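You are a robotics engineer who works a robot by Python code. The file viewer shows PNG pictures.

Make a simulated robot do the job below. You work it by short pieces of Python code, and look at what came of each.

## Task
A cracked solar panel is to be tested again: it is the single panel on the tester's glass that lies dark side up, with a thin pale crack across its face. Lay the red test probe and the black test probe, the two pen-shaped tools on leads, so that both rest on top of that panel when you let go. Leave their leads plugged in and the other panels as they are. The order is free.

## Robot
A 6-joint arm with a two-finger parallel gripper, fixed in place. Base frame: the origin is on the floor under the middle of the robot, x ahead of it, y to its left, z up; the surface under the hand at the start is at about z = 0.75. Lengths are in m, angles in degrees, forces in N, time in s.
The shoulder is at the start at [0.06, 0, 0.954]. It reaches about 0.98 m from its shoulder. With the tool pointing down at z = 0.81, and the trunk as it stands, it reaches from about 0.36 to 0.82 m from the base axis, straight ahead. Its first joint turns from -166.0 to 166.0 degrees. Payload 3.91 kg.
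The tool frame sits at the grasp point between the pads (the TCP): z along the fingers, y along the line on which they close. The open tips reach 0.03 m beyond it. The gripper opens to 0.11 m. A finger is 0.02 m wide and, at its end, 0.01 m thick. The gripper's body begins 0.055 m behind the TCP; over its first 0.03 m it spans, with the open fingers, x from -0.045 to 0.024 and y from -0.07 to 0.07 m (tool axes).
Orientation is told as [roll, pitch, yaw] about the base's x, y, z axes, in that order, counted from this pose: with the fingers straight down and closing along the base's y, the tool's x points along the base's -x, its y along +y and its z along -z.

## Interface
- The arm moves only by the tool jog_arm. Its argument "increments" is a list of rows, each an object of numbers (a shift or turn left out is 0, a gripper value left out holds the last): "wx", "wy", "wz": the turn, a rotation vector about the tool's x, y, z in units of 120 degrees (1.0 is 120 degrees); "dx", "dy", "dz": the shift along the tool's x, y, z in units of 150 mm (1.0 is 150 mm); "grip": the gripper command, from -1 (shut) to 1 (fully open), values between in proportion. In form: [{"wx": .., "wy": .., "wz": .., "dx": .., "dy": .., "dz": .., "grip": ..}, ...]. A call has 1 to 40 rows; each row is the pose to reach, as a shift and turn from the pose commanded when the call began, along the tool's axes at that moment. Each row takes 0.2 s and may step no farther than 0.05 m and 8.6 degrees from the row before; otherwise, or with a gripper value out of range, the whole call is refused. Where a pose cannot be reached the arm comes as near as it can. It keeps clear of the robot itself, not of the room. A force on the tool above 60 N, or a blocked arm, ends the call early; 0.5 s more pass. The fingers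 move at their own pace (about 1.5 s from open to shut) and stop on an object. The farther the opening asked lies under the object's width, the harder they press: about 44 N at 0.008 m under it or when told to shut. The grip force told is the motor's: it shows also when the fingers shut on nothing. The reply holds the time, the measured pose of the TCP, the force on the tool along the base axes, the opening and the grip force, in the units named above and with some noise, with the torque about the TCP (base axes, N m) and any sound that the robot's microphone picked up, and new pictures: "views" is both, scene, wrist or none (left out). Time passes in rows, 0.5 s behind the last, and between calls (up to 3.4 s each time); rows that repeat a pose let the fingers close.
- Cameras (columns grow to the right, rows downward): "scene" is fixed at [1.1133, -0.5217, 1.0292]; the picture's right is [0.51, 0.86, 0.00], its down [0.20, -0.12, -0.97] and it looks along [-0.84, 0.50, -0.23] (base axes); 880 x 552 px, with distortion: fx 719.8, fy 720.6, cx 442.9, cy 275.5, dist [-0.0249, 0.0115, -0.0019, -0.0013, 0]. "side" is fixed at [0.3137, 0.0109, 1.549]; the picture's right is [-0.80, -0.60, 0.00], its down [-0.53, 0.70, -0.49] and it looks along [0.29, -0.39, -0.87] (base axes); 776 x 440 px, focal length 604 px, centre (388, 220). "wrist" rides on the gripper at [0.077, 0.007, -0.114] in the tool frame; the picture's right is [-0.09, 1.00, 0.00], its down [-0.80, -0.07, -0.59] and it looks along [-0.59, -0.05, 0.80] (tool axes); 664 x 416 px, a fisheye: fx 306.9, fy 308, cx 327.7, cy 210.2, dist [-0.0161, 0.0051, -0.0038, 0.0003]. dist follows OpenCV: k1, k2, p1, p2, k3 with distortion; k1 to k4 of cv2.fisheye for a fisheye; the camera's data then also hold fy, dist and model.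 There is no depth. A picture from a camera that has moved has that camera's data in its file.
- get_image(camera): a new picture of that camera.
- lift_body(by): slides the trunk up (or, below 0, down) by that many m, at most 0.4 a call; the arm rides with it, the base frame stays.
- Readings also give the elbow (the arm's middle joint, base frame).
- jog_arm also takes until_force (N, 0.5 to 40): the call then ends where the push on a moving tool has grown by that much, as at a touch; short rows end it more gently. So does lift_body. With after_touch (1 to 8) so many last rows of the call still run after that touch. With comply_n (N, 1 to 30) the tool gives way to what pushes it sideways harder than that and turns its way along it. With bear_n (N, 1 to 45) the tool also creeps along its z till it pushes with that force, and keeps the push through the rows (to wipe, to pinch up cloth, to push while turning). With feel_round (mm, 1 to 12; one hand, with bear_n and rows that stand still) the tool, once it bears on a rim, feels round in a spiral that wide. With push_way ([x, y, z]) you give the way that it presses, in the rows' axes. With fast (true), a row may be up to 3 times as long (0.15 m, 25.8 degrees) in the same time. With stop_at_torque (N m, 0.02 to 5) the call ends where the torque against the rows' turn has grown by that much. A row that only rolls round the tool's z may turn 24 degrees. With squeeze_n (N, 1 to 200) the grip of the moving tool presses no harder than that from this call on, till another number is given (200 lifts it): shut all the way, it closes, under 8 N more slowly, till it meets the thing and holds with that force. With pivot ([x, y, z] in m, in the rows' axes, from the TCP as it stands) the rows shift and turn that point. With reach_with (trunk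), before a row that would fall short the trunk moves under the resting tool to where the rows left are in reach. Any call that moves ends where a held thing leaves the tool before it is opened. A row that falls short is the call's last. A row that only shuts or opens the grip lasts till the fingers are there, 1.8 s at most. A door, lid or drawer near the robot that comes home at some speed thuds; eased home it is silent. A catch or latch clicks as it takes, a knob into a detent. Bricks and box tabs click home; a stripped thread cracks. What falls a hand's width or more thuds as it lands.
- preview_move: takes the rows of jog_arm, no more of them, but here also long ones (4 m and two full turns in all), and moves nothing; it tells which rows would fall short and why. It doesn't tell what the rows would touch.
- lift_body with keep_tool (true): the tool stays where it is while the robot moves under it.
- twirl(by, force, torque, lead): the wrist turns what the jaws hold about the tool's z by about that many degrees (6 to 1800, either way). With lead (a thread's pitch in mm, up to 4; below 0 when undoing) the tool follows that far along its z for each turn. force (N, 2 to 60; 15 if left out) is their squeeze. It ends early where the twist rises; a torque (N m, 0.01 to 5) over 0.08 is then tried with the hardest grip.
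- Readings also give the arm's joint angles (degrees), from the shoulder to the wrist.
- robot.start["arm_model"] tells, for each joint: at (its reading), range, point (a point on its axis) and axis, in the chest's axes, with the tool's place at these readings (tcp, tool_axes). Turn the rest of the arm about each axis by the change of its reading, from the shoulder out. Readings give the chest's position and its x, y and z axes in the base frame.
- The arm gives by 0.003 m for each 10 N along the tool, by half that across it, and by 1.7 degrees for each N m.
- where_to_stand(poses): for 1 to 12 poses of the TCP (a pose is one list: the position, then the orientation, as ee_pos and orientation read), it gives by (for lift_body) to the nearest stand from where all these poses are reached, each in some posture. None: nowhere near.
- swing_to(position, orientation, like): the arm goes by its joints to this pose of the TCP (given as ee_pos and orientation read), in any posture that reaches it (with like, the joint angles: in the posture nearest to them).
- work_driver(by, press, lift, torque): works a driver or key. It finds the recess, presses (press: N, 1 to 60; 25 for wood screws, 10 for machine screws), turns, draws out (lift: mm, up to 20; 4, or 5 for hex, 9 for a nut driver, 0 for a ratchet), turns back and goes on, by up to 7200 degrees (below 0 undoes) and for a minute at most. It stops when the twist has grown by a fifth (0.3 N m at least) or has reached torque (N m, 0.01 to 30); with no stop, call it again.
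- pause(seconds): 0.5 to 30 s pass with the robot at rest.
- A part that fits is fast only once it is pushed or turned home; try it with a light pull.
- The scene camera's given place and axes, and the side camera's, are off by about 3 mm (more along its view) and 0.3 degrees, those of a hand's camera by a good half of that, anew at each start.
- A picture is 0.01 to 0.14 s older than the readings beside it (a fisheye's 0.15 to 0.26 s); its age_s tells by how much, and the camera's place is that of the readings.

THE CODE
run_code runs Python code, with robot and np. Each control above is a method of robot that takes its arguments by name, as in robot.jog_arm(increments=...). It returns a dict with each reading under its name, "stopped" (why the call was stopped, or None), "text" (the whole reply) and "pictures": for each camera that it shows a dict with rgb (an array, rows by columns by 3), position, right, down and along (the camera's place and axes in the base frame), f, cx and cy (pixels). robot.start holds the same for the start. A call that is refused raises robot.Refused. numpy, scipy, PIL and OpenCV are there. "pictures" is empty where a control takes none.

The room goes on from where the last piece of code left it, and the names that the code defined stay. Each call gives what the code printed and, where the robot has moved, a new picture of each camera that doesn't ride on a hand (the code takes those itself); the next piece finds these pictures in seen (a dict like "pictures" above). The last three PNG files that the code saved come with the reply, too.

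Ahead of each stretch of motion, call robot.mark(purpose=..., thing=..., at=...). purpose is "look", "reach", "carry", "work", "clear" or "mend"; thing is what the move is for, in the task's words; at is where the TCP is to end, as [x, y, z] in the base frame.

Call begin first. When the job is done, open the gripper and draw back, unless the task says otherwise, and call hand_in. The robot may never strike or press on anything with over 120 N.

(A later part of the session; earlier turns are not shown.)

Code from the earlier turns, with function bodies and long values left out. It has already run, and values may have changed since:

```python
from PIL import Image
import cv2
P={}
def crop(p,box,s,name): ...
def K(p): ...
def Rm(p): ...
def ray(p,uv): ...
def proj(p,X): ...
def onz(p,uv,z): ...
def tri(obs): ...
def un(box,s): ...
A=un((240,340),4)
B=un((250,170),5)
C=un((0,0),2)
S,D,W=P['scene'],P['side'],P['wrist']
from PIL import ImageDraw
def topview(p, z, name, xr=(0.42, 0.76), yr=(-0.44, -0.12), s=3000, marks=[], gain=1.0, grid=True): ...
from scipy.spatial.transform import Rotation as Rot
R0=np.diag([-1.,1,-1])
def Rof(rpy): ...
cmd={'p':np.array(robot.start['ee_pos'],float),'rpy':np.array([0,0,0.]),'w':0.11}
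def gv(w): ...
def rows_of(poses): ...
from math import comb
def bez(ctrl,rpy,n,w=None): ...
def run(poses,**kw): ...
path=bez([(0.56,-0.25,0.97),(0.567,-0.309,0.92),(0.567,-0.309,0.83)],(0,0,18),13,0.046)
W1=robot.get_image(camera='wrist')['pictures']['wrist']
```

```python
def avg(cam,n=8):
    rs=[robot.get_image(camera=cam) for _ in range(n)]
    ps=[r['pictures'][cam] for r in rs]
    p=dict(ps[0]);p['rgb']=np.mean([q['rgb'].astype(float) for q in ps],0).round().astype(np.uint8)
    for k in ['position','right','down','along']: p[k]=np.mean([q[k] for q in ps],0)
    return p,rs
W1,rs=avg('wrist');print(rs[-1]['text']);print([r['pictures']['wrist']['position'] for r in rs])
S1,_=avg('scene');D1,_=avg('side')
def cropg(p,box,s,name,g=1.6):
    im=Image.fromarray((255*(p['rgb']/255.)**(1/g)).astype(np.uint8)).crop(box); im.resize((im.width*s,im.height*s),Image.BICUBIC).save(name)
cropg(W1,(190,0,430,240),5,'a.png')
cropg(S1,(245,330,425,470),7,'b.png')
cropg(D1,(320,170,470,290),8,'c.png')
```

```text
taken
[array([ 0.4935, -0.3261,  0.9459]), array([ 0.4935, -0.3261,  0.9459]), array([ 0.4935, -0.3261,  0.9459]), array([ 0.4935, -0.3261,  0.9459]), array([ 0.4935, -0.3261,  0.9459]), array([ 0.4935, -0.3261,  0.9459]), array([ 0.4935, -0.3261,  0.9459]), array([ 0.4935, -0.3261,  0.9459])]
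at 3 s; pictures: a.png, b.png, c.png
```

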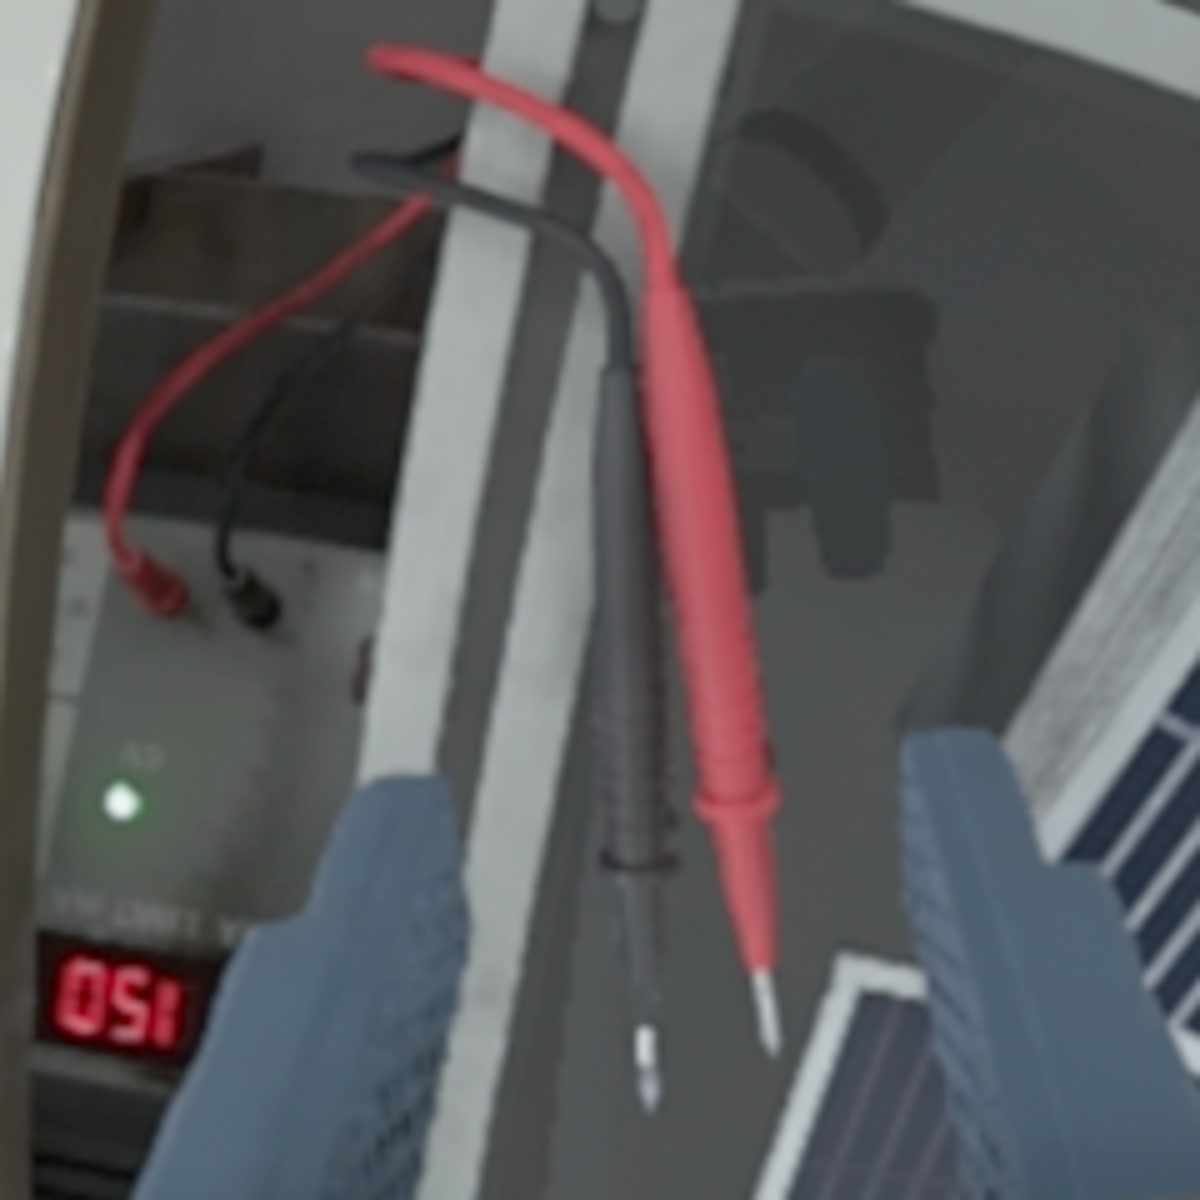

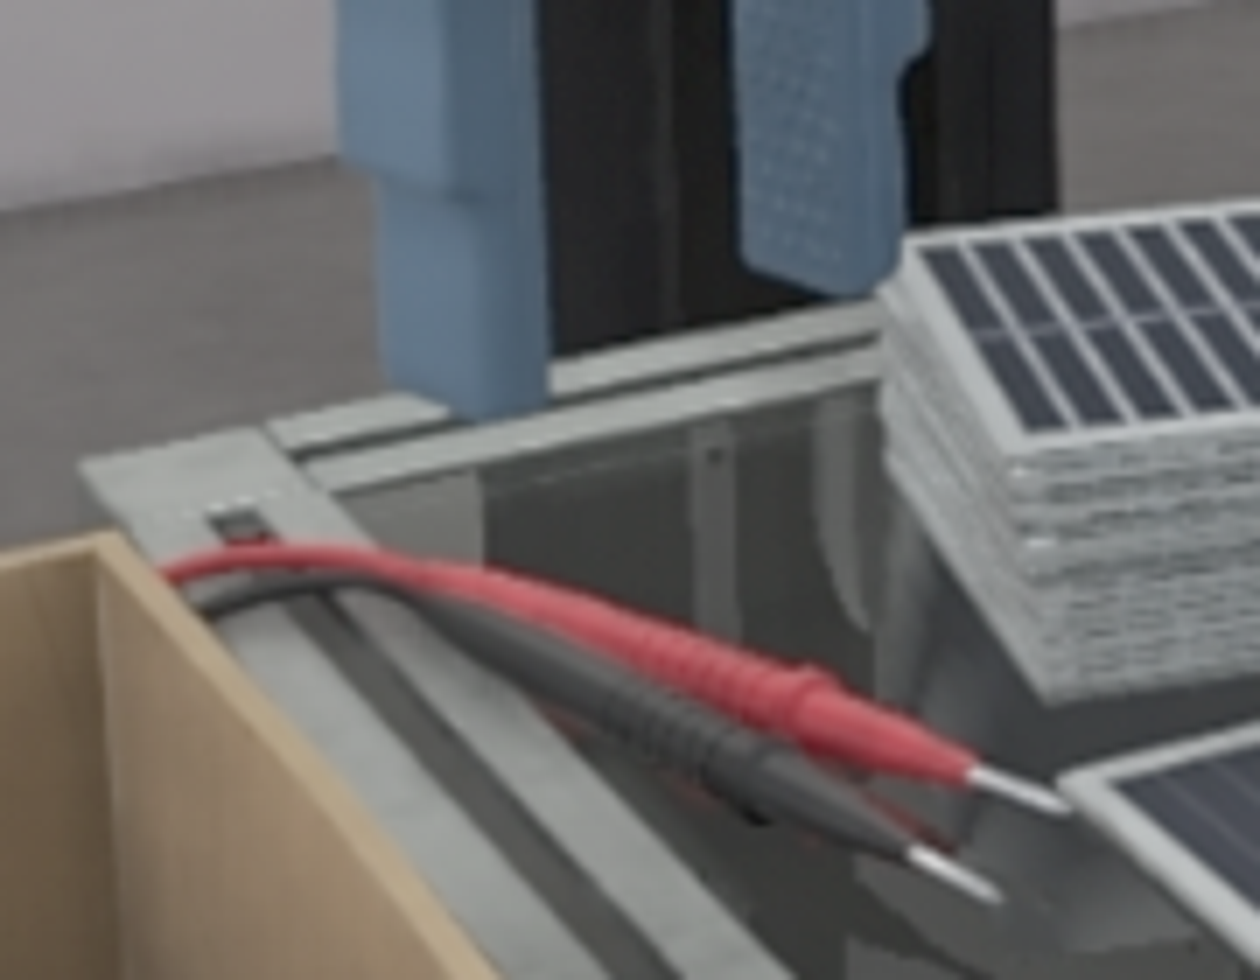

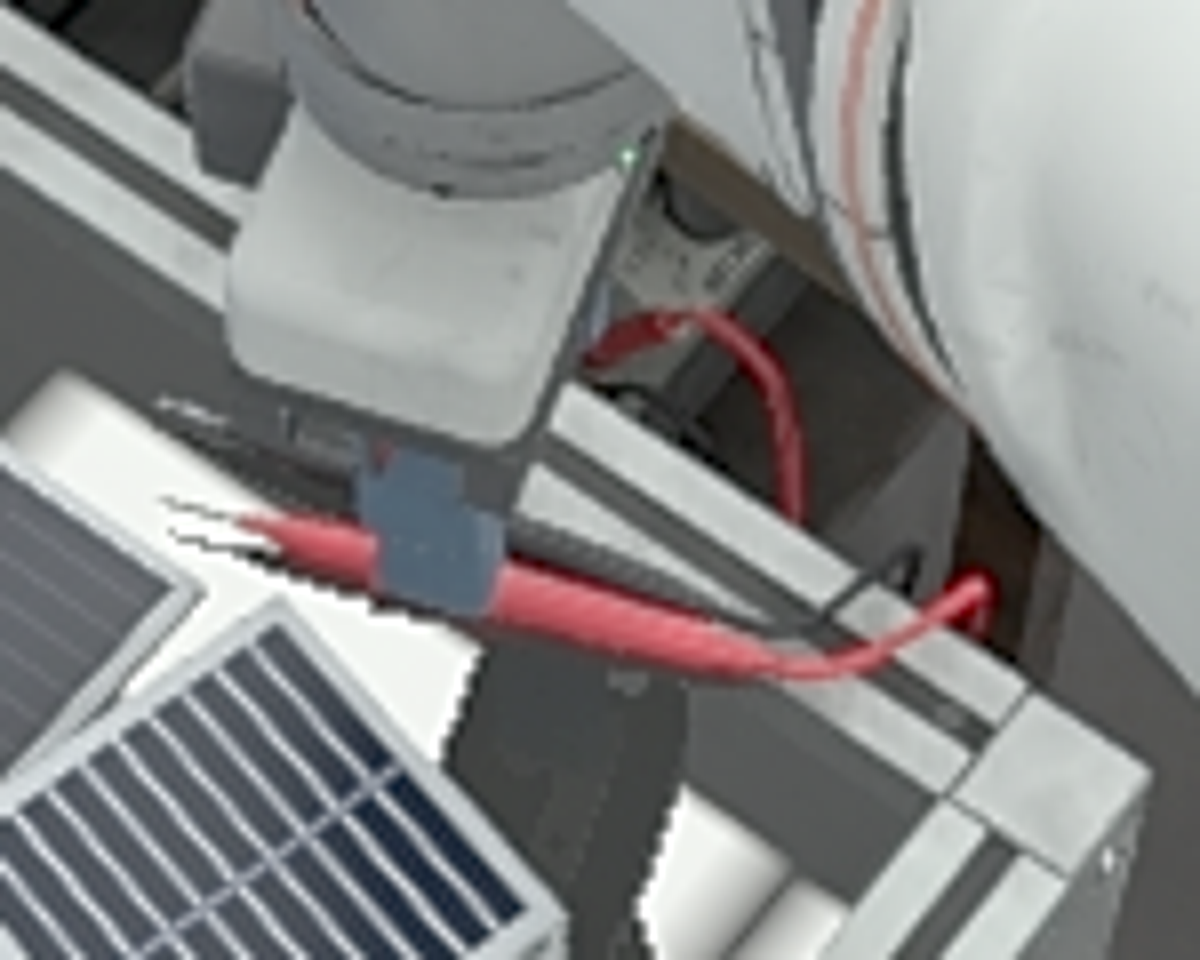

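```python
from scipy.optimize import least_squares
E=un((190,0),5);F=un((245,330),7);G=un((320,170),8)
obs={'pan nr':{'S':F(1058,778),'D':G(203,585),'W':C(313,326),'W1':E(842,957)},
'pan fr':{'S':A(817,570),'D':B(274,224)},
'pan fl':{'S':A(1153,463),'D':B(95,412)},
'stack nr':{'S':F(903,240),'D':B(702,570),'W':C(272,198),'W1':C(907,163)},
'stack fr':{'S':A(596,220),'D':B(524,373),'W':C(284,316)},
'stack fl':{'S':A(940,178),'D':B(295,535),'W':C(390,324),'W1':C(937,466)},
'stack nl':{'S':A(836,65),'D':B(472,745),'W':C(387,200),'W1':C(1072,299)},
'red tip':{'S':F(1072,810),'W1':E(775,1056)},
'red nose':{'S':F(973,772),'D':G(240,522),'W':C(297,334),'W1':E(762,970)},
'red collar':{'S':F(810,708),'D':B(592,350),'W1':E(737,797)},
'red tail':{'S':F(440,574),'D':G(770,662),'W1':E(664,290)},
'blk tip':{'S':F(1003,900),'D':B(447,251),'W1':E(650,1112)},
'blk nose':{'S':F(912,852),'D':B(492,264),'W1':E(645,1027)},
'blk collar':{'S':F(740,765),'D':B(582,297),'W1':E(639,855)},
'blk tail':{'S':F(408,598),'W1':E(620,370)},
'frame corner':{'S':F(78,463),'D':G(1152,770),'W':C(174,141)},
'led':{'D':B(631,120),'W1':E(121,802)},
'red plug':{'D':G(672,322),'W1':E(135,570)},
}
Rt=Rof([0,-0.3,18]);pt=np.array([0.5682,-0.31,0.8322])
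def tl(x,y,z): return pt+Rt@np.array([x,y,z])
obs['fingerR back inner']={'W1':E(445,773)};obs['fingerL back inner']={'W1':E(903,733),'S':F(742,266)}
obs['fingerR front inner']={'S':F(550,406)};obs['fingerL front inner']={'S':F(838,296)}
known={'fingerR back inner':tl(0.01,-0.0228,0.03),'fingerL back inner':tl(0.01,0.0228,0.03),'fingerR front inner':tl(-0.01,-0.0228,0.03),'fingerL front inner':tl(-0.01,0.0228,0.03)}
cams={'S':S,'D':D,'W':W,'W1':W1}
def adj(p,v):
    q=dict(p);R=Rm(p);q['position']=p['position']+R@v[:3];R2=R@Rot.from_rotvec(v[3:]).as_matrix()
    q['right'],q['down'],q['along']=R2.T;return q
names=list(obs);X0=np.array([known[n] if n in known else tri([(cams[c],u) for c,u in obs[n].items()])[0] for n in names])
for n in known: print(n,[(c,proj(cams[c],known[n])[0]-u) for c,u in obs[n].items()])
def mk(v): return {'S':adj(S,v[:6]),'D':adj(D,v[6:12]),'W':adj(W,v[12:18]+v[18:24]),'W1':adj(W1,v[12:18])}
sig=np.r_[[.003,.003,.005],[.005]*3,[.003,.003,.005],[.005]*3,[.002,.002,.003],[.003]*3,[.0005]*3,[.002]*3]
def res(v):
    cs=mk(v);X=v[24:].reshape(-1,3);o=[v[:24]/sig]
    for n,x in zip(names,X):
        for c,u in obs[n].items(): o.append((proj(cs[c],x)[0]-u)/0.6)
        if n in known:o.append((x-known[n])/0.001)
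    return np.concatenate(o)
sol=least_squares(res,np.r_[np.zeros(24),X0.ravel()],loss='soft_l1',x_scale=0.001)
cal=sol.x[:24];print(cal.reshape(4,6),np.sqrt(np.mean(sol.fun**2)))
XX=dict(zip(names,sol.x[24:].reshape(-1,3)))
for n in names:print(n,XX[n],known.get(n,''))
```

```text
fingerR back inner [('W1', array([ 1.487 , -3.9181]))]
fingerL back inner [('W1', array([-2.2286, -3.1089])), ('S', array([-8.8817,  1.534 ]))]
fingerR front inner [('S', array([-7.6077,  1.9907]))]
fingerL front inner [('S', array([-7.3271,  2.5659]))]
[[-0.0006 -0.0001 -0.0007 -0.0018 -0.01   -0.0041]
 [ 0.0006  0.0004  0.0031  0.0012 -0.0013  0.0001]
 [ 0.0004 -0.0015  0.0011  0.0013 -0.0006 -0.0013]
 [ 0.      0.0003  0.     -0.0011  0.0002 -0.0009]] 0.9024123526475679
pan nr [ 0.6101 -0.2754  0.752 ] 
pan fr [ 0.6898 -0.2748  0.7521] 
pan fl [ 0.6891 -0.1955  0.7532] 
stack nr [ 0.5088 -0.2513  0.7836] 
stack fr [ 0.5861 -0.2699  0.7842] 
stack fl [ 0.6046 -0.1931  0.7851] 
stack nl [ 0.5278 -0.1747  0.7845] 
red tip [ 0.6266 -0.2818  0.7567] 
red nose [ 0.6119 -0.2876  0.7567] 
red collar [ 0.5854 -0.2977  0.7563] 
red tail [ 0.5202 -0.3226  0.7543] 
blk tip [ 0.6416 -0.298   0.7563] 
blk nose [ 0.6262 -0.3022  0.7564] 
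blk collar [ 0.5971 -0.3097  0.7569] 
blk tail [ 0.531  -0.3261  0.7561] 
frame corner [ 0.4508 -0.3496  0.7501] 
led [ 0.6642 -0.4157  0.6549] 
red plug [ 0.5999 -0.4083  0.6775] 
fingerR back inner [ 0.5664 -0.3349  0.8024] [ 0.5659 -0.3347  0.8021]
fingerL back inner [ 0.5518 -0.2901  0.8018] [ 0.5518 -0.2914  0.8021]
fingerR front inner [ 0.5849 -0.3287  0.8022] [ 0.5849 -0.3285  0.8023]
fingerL front inner [ 0.5706 -0.2853  0.8028] [ 0.5708 -0.2852  0.8023]
at 3 s; pictures: none, as the robot has not moved
```

```python
cmd['p']=np.array([0.5682,-0.31,0.8321])
robot.mark(purpose='reach',thing='red test probe and black test probe',at=[0.567,-0.311,0.7812])
r=run(bez([(0.567,-0.311,0.81),(0.567,-0.311,0.7812)],(0,0,17.7),8),until_force=3)
if not r['stopped'] and r['ee_pos'][2]<0.7825:
    r=run([(cmd['p'],cmd['rpy'],0.0)],squeeze_n=7)
def wr(n=3): return adj(avg('wrist',n)[0],cal[12:18])
def sc(n=3): return adj(avg('scene',n)[0],cal[0:6])
def sd(n=3): return adj(avg('side',n)[0],cal[6:12])
W2=wr();S2=sc()
cropg(W2,(190,10,470,250),4,'a.png');cropg(S2,(245,350,445,480),6,'b.png')
```

```text
t: 6.4
ee_pos: [0.5652, -0.3108, 0.7813]
orientation: [0.0, -0.2, 17.5]
contact_force: [0.1, 0.1, 1.7]
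torque: [0.03, 0.04, 0.03]
grip_width: 0.0455
gripper_force: 0.0
joint angles: [31.7, 43.4, 0.0, 91.1, 0.2, 45.3, -49.3]
elbow: [0.3177, -0.1592, 1.219]
joints allow a turn about the tool's z of: [220.0, -120.0]
trunk travel left (down, up): [-0.38, 0.23]
chest position: [0.0, 0.0007, 0.9543]
chest axes: [[1.0, -0.0001, -0.0001], [0.0001, 1.0, 0.0], [0.0001, 0.0, 1.0]]
stopped in row 8: the force on the tool changed by as much as was asked; the commanded pose now lies on the row's line, as far along as the tool got
at 6 s; pictures: scene, side, a.png, b.png
```

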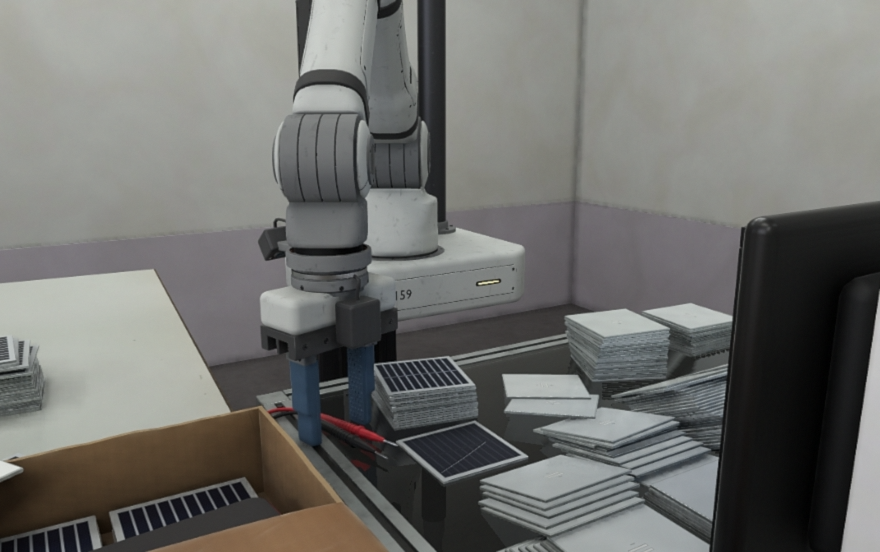

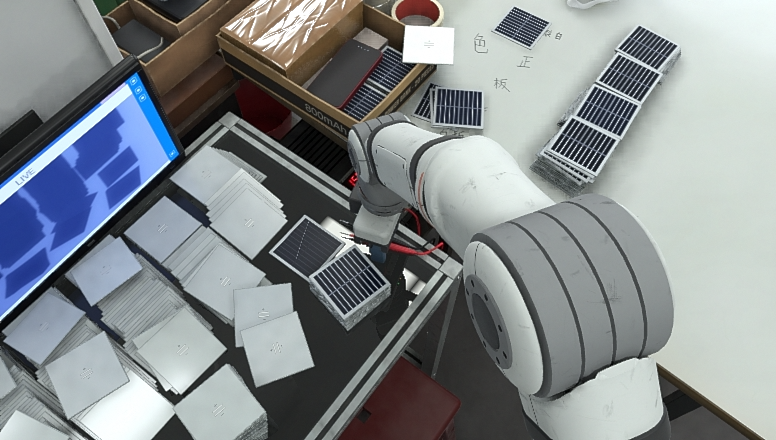

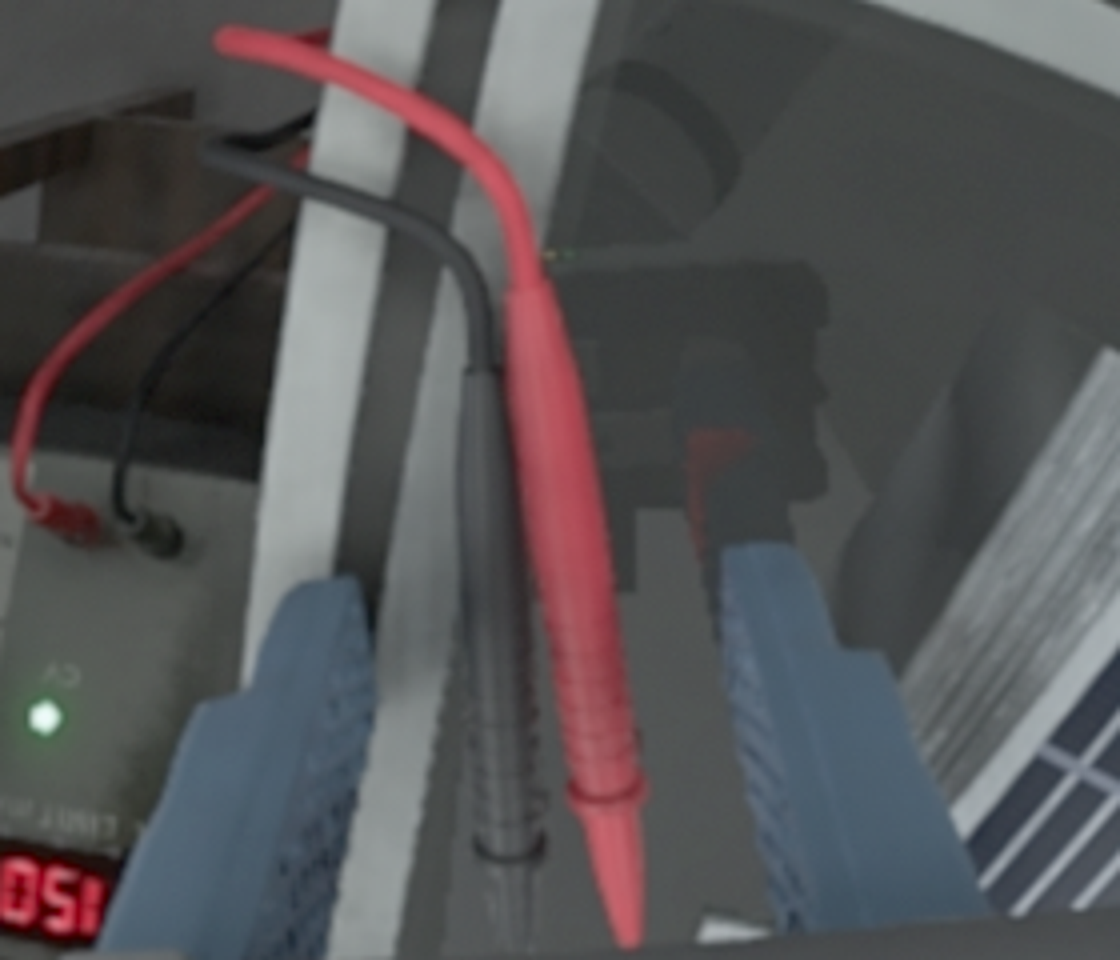

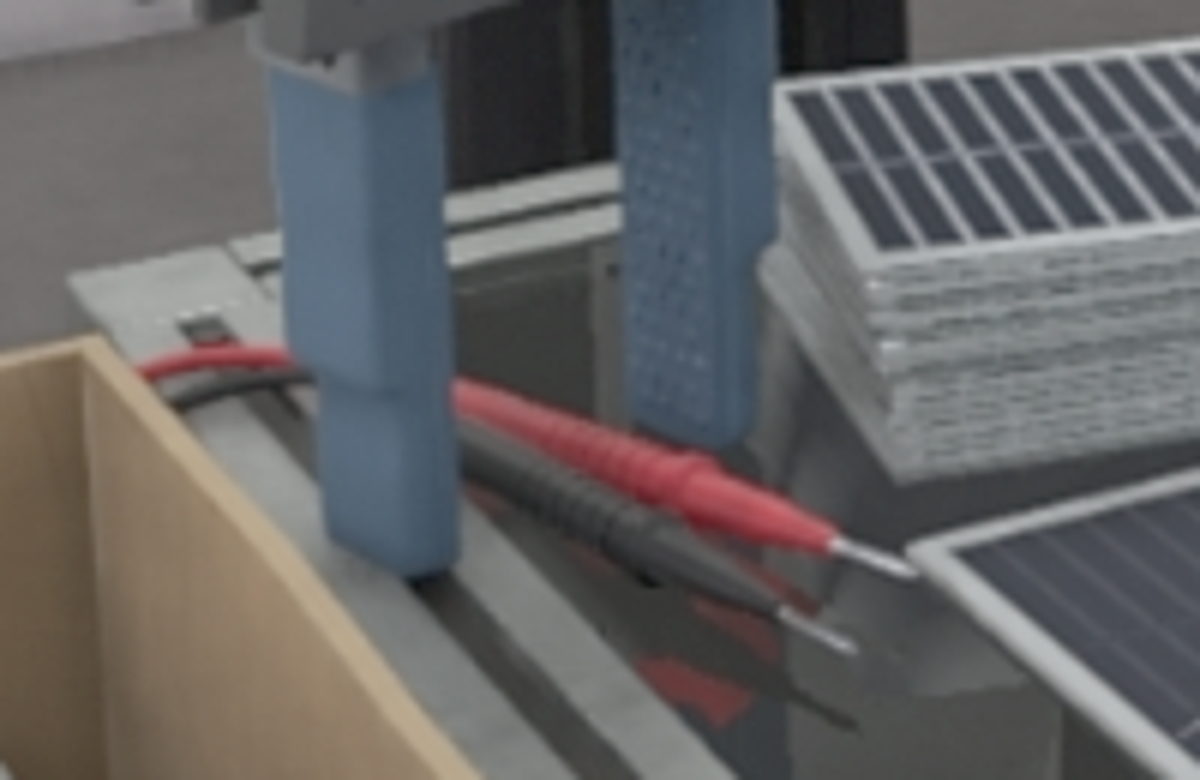

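```python
p=cmd['p']+[0,0,0.0009]
robot.mark(purpose='reach',thing='red test probe and black test probe',at=[float(v) for v in p])
r=run([(p,cmd['rpy'],None),(p,cmd['rpy'],0.0)],squeeze_n=7)
W2=wr();S2=sc()
cropg(W2,(190,10,470,250),4,'a.png');cropg(S2,(245,350,445,480),6,'b.png')
```

```text
t: 11.6
ee_pos: [0.5667, -0.311, 0.7811]
orientation: [0.0, -0.1, 17.5]
contact_force: [-0.4, -0.4, -0.1]
torque: [-0.02, -0.01, 0.01]
grip_width: 0.0177
gripper_force: 8.4
joint angles: [31.6, 43.5, 0.0, 91.0, 0.1, 45.5, -49.2]
elbow: [0.3177, -0.1604, 1.2186]
joints allow a turn about the tool's z of: [220.0, -120.0]
trunk travel left (down, up): [-0.38, 0.23]
chest position: [0.0001, 0.0007, 0.9543]
chest axes: [[1.0, -0.0001, -0.0002], [0.0001, 1.0, 0.0], [0.0002, 0.0, 1.0]]
at 12 s; pictures: scene, side, a.png, b.png
```

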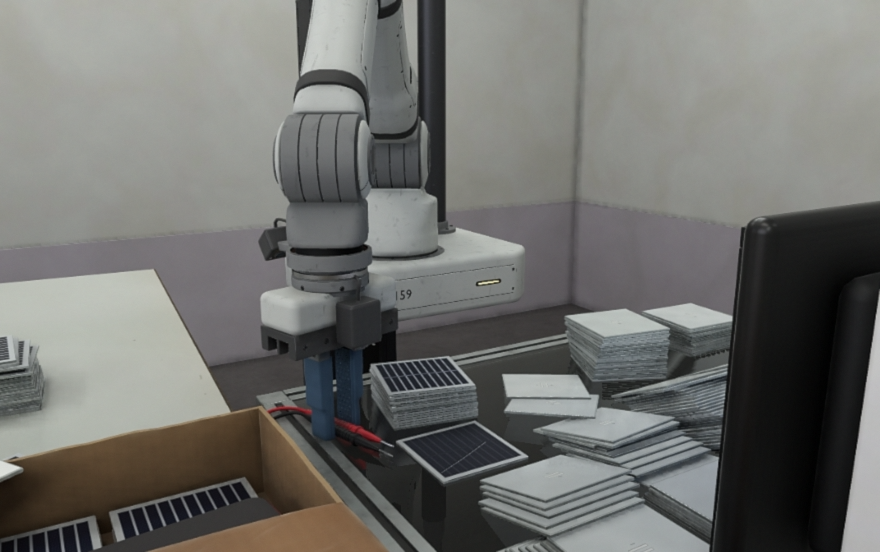

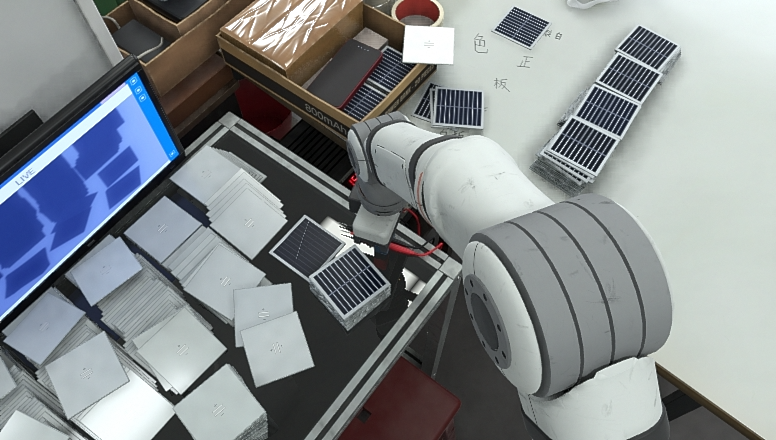

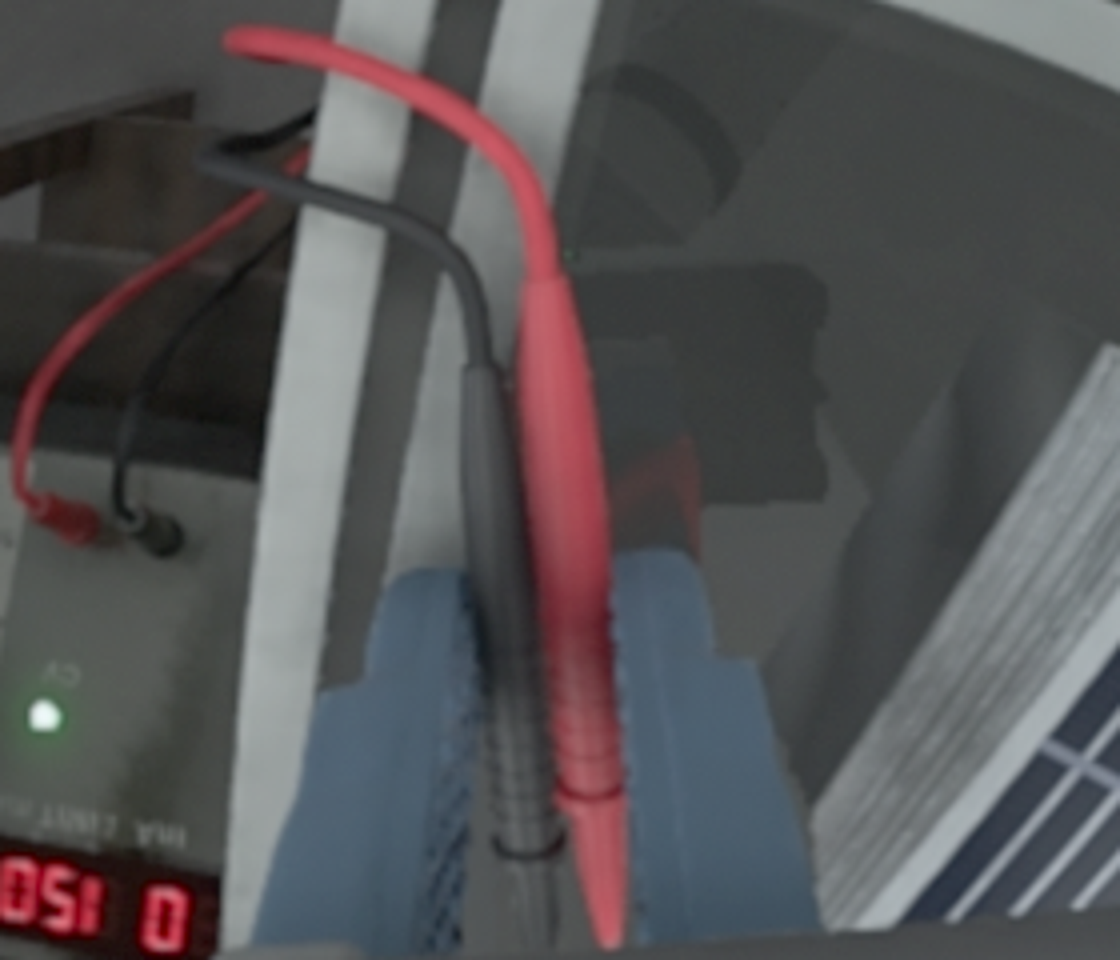

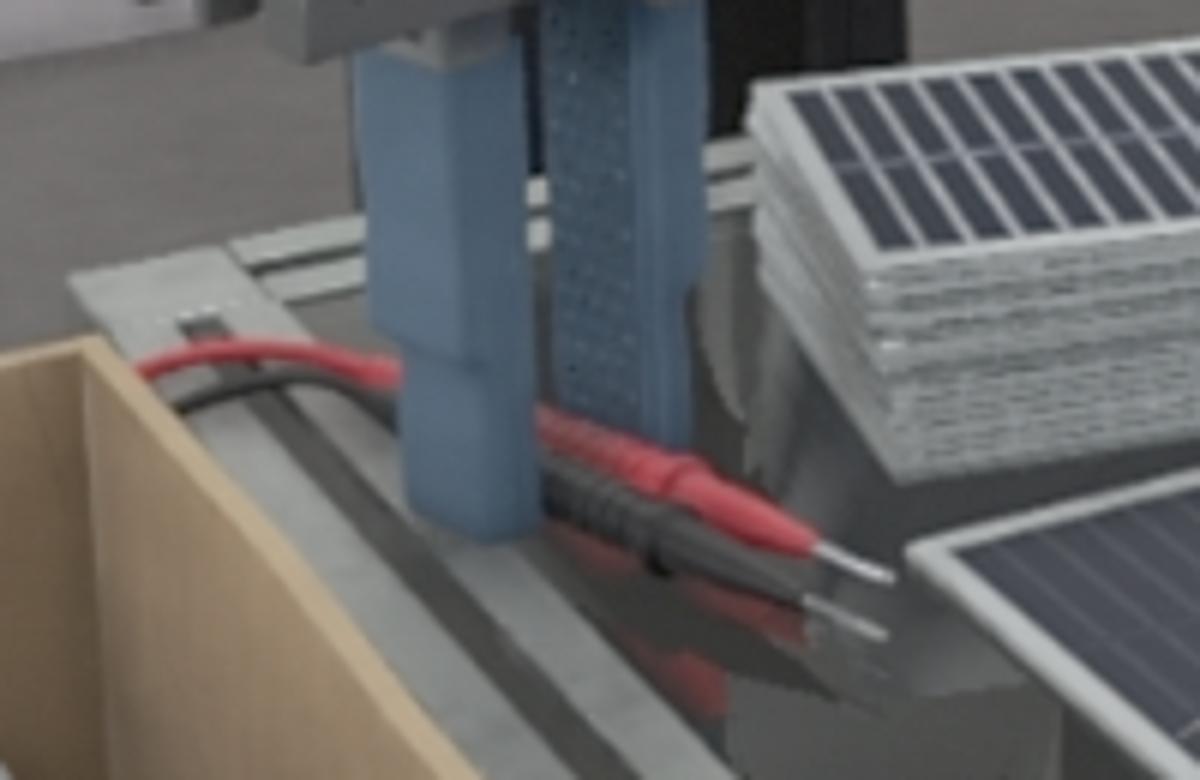

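```python
cmd['p']=np.array([0.5663,-0.311,0.7814])
path=bez([(0.5663,-0.311,0.812),(0.60,-0.315,0.80),(0.635,-0.305,0.80),(0.645,-0.240,0.81),(0.645,-0.240,0.792)],(0,0,52),18)
stack=np.array([XX[k][:2] for k in ['stack nr','stack fr','stack fl','stack nl']],np.float32)*1000
cl=[]
for p,rpy,_ in path:
    a=np.radians(rpy[2]);u=np.array([np.cos(a),np.sin(a)]);v=np.array([-u[1],u[0]])
    q=[p[:2]+s*u+0.025*v for s in np.linspace(-.011,.011,5)]+[p[:2]+s*u+0.01*v for s in np.linspace(-.05,.07,25)]
    cl.append(min(-cv2.pointPolygonTest(stack,(float(x[0]*1000),float(x[1]*1000)),True) for x in q))
print(np.round(cl,1))
if min(cl)>9:
    robot.mark(purpose='carry',thing='red test probe and black test probe',at=[0.645,-0.240,0.785])
    r=run(path)
    W3=wr();S3=sc()
    cropg(W3,(170,0,490,250),4,'a.png');cropg(S3,(245,350,565,500),4,'b.png')
```

```text
[17.5 17.5 17.4 16.8 15.  12.2 12.5 12.8 12.2 14.6 18.5 20.9 20.7 19.3
 19.2 19.8 20.3 20.5]
t: 16.5
ee_pos: [0.6452, -0.2387, 0.7922]
orientation: [0.3, 0.1, 52.1]
contact_force: [-0.2, 0.3, 0.0]
torque: [0.02, 0.0, 0.01]
grip_width: 0.0177
gripper_force: 8.4
joint angles: [22.2, 47.3, 0.0, 81.2, -0.1, 51.7, -74.4]
elbow: [0.3565, -0.1214, 1.1983]
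joints allow a turn about the tool's z of: [240.0, -90.0]
trunk travel left (down, up): [-0.38, 0.23]
chest position: [0.0, 0.0007, 0.9543]
chest axes: [[1.0, -0.0001, -0.0001], [0.0001, 1.0, 0.0], [0.0001, 0.0, 1.0]]
at 17 s; pictures: scene, side, a.png, b.png
```

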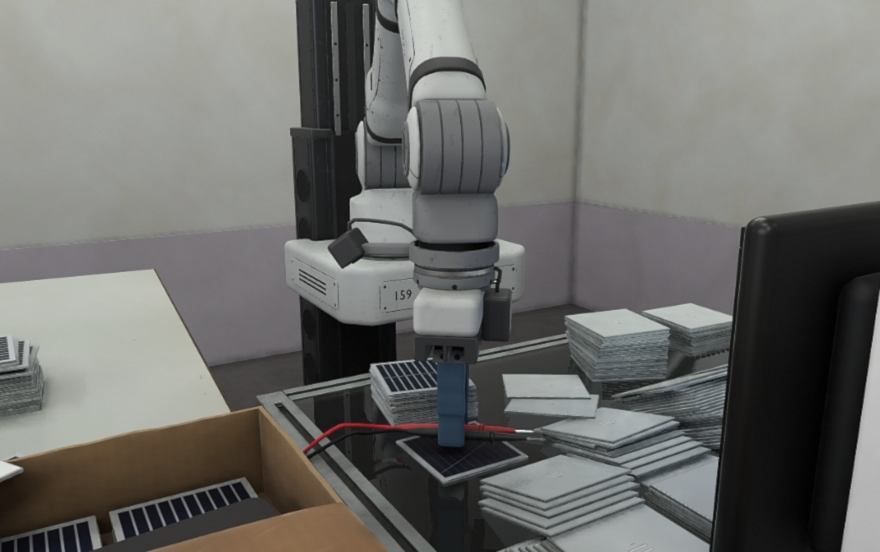

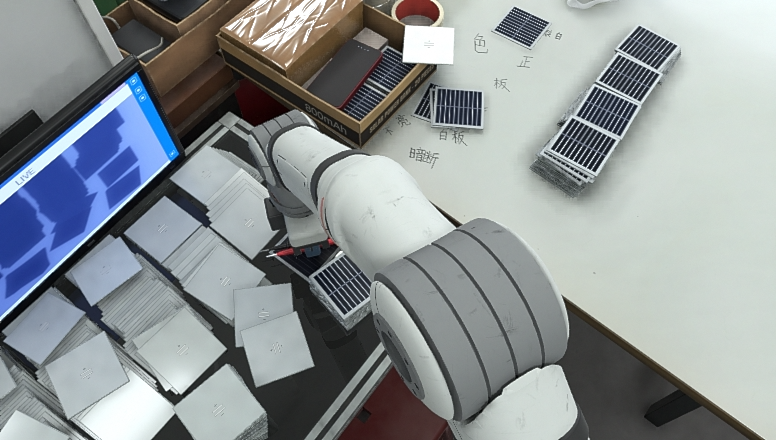

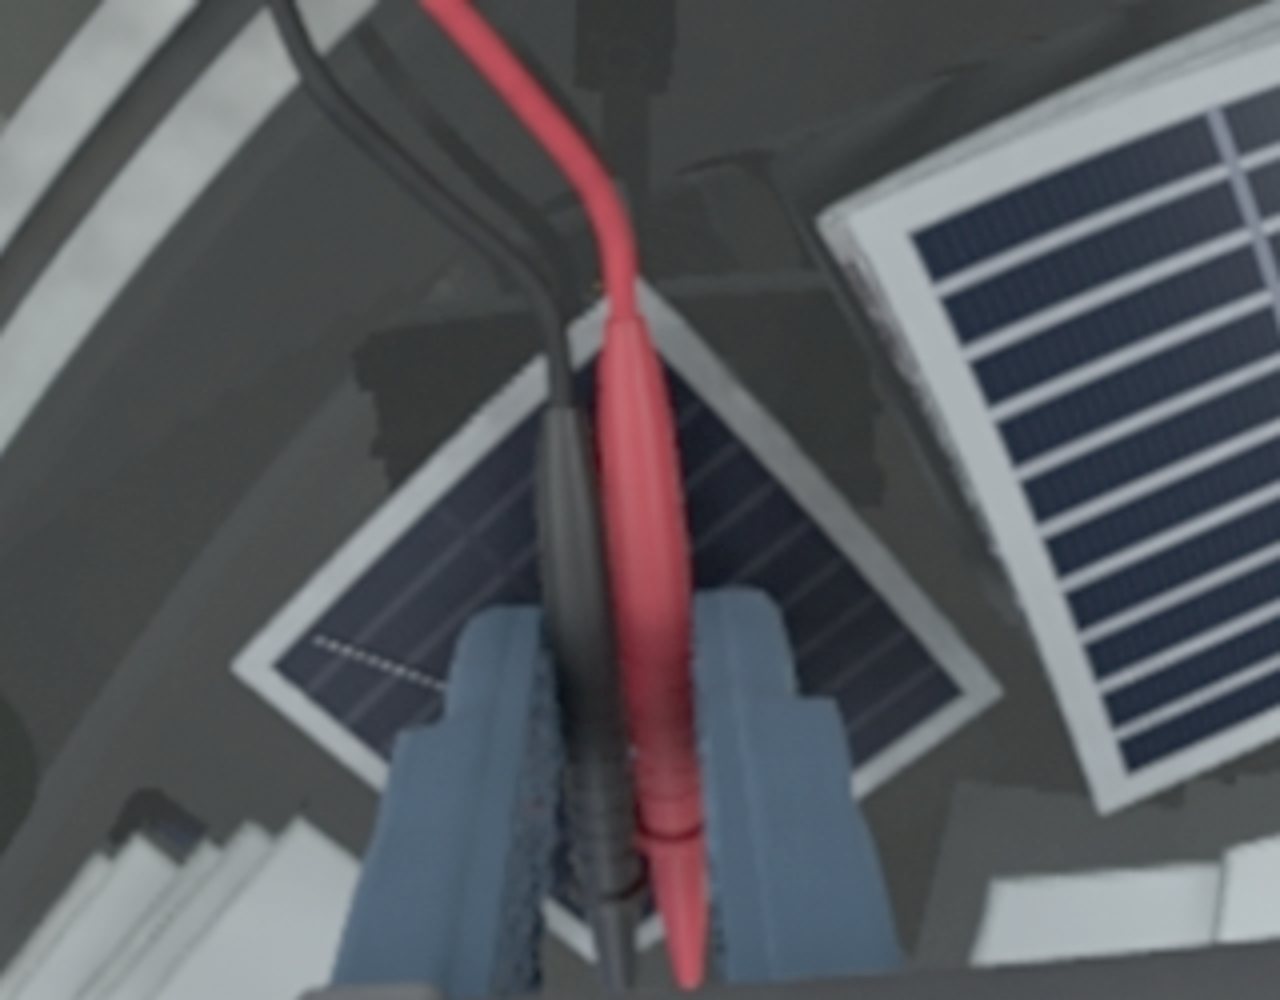

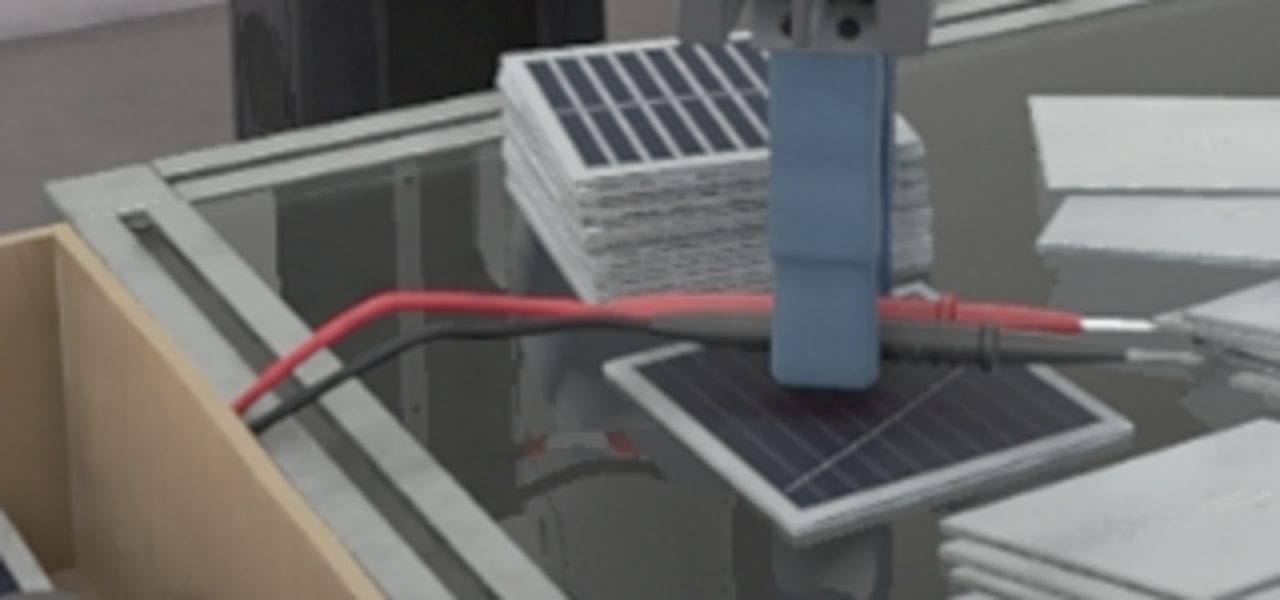

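```python
D3=sd()
pan=[XX['pan nr'],XX['pan fr'],XX['pan fl'],XX['pan nr']+XX['pan fl']-XX['pan fr'],XX['pan nr']]
topview(W3,0.7665,'a.png',xr=(0.54,0.74),yr=(-0.38,-0.16),s=4500,gain=1.6,marks=[pan])
topview(D3,0.7665,'b.png',xr=(0.54,0.74),yr=(-0.38,-0.16),s=4500,gain=1.6,marks=[pan])
cropg(W3,(0,0,664,416),2,'c.png')
H=un((245,350),4)
print('blk tip',onz(S3,H(1203,358),0.767),'red tip',onz(S3,H(1155,328),0.767))
J=un((170,0),4)
for u in [(229,665),(641,277),(1003,690)]: print(onz(W3,J(*u),0.753))
```

```text
blk tip [ 0.6951 -0.183   0.767 ] red tip [ 0.6792 -0.1831  0.767 ]
[ 0.6899 -0.2784  0.753 ]
[ 0.6096 -0.2771  0.753 ]
[ 0.6099 -0.1983  0.753 ]
at 20 s; pictures: a.png, b.png, c.png
```

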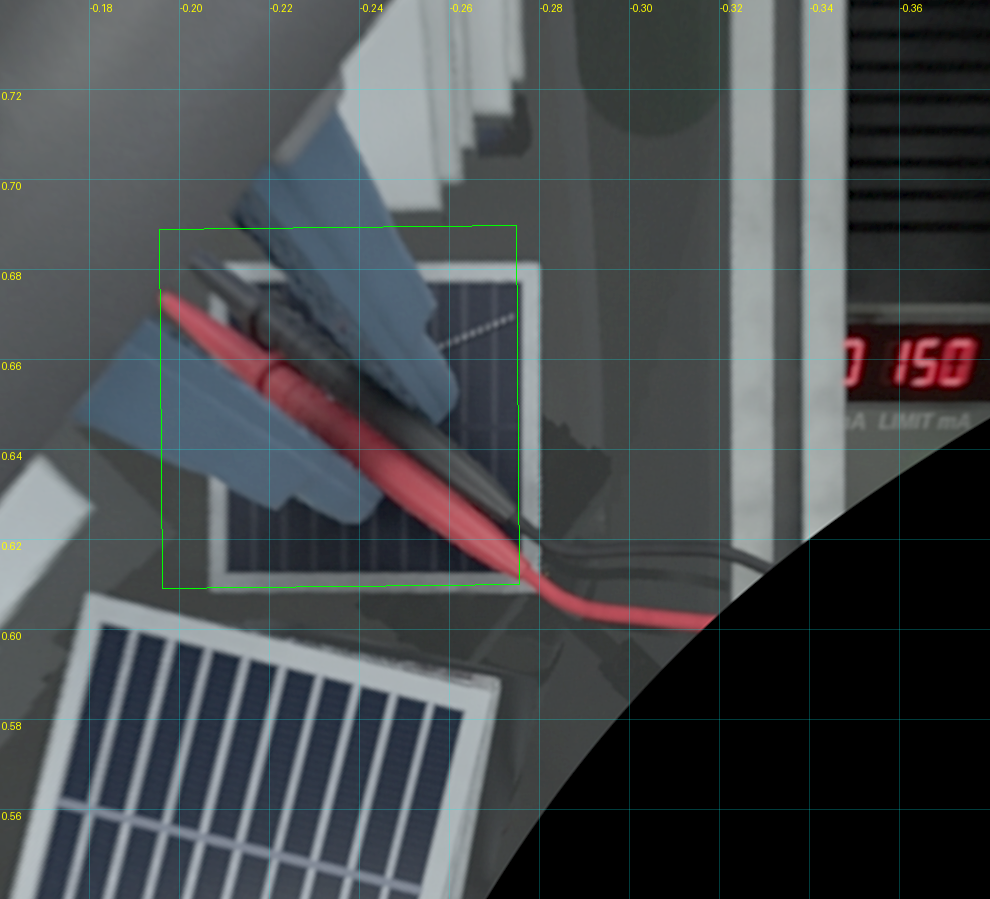

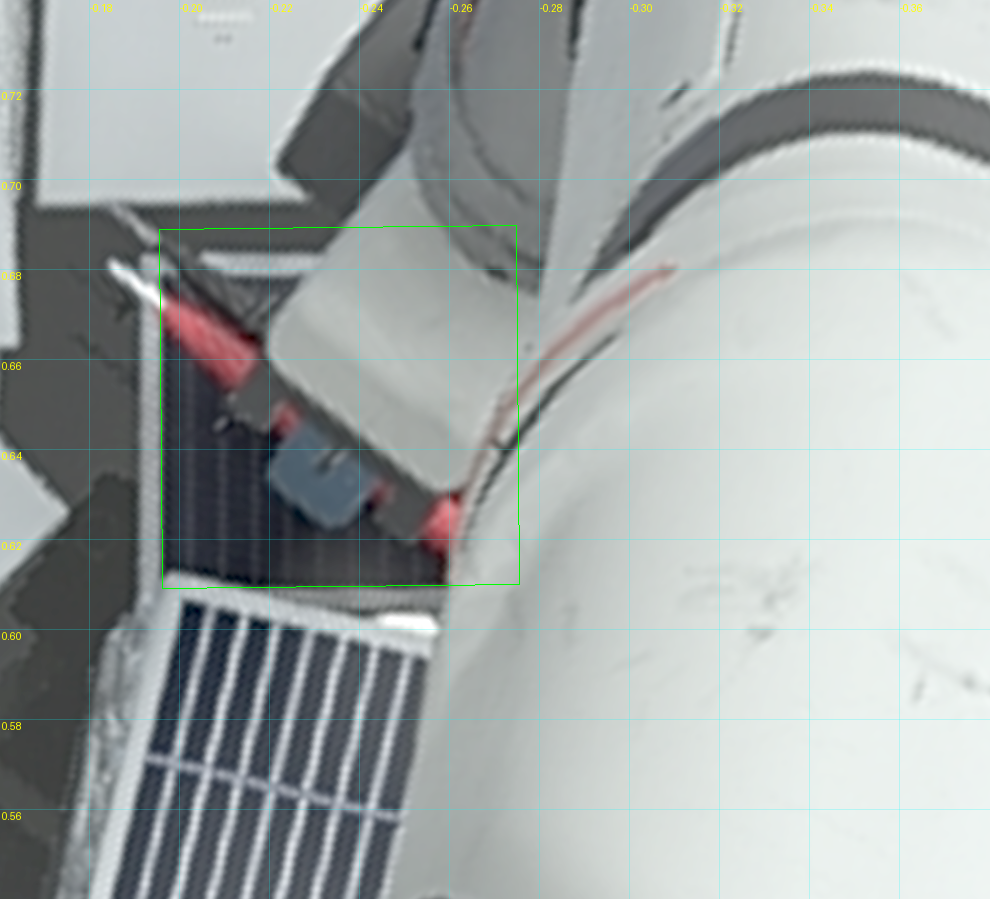

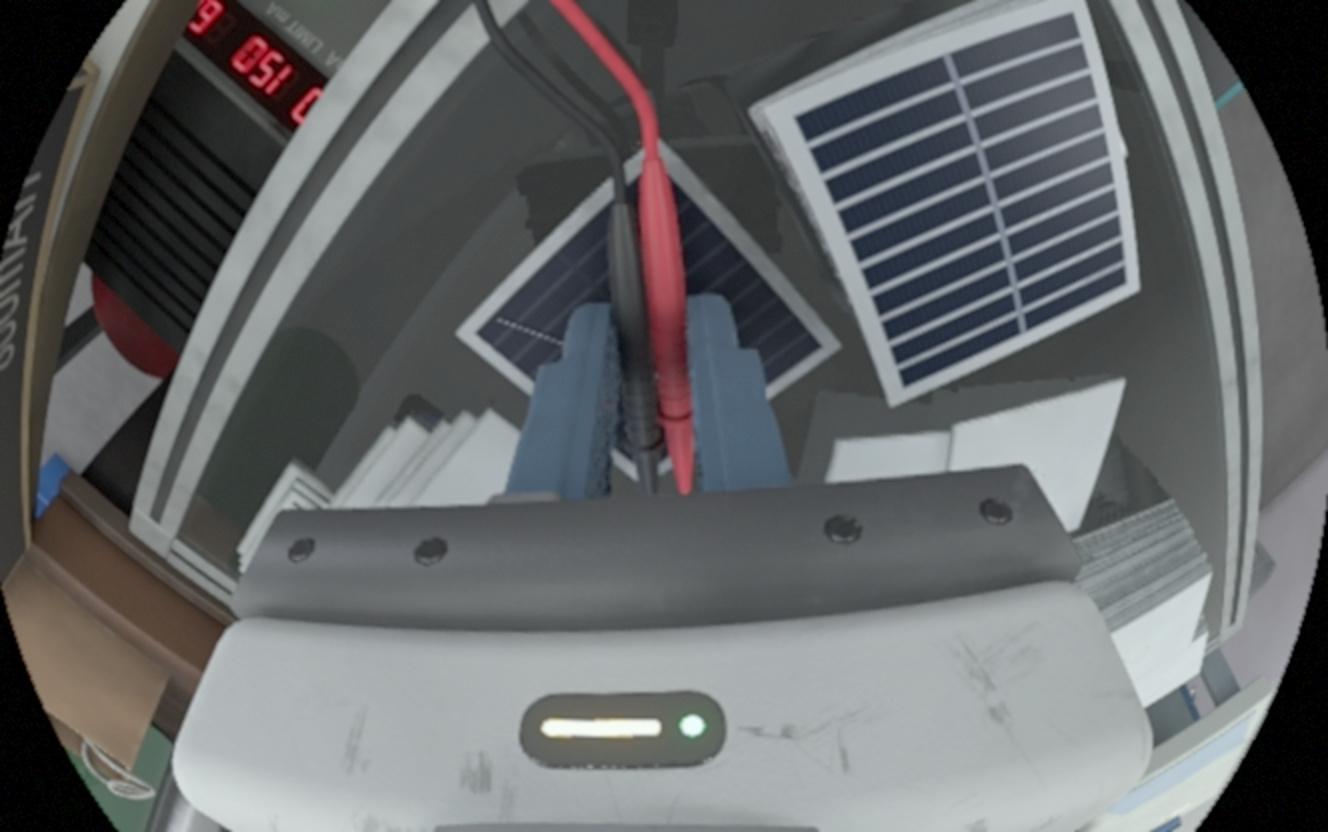

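```python
cmd['p']=np.array([0.6452,-0.2392,0.7921])
robot.mark(purpose='carry',thing='red test probe and black test probe',at=[0.647,-0.240,0.7838])
ps=bez([(0.647,-0.240,0.791),(0.647,-0.240,0.7838)],(0,0,60),6)
ps=[(p,np.array([0,0,y]),w) for (p,_,w),y in zip(ps,[53.2,56,58.8,60,60,60])]
r=run(ps,until_force=2)
W4=wr();S4=sc()
cropg(W4,(170,0,490,250),4,'a.png');cropg(S4,(290,390,560,500),5,'b.png')
```

```text
t: 21.4
ee_pos: [0.6454, -0.2399, 0.7841]
orientation: [0.3, 0.3, 60.1]
contact_force: [0.1, -0.8, 1.1]
torque: [-0.02, -0.03, 0.01]
grip_width: 0.0177
gripper_force: 8.5
joint angles: [22.3, 48.1, 0.0, 81.1, -0.3, 51.1, -82.3]
elbow: [0.3596, -0.1214, 1.1943]
joints allow a turn about the tool's z of: [250.0, -90.0]
trunk travel left (down, up): [-0.38, 0.23]
chest position: [0.0001, 0.0007, 0.9543]
chest axes: [[1.0, 0.0, -0.0002], [0.0, 1.0, 0.0], [0.0002, 0.0, 1.0]]
at 22 s; pictures: scene, side, a.png, b.png
```

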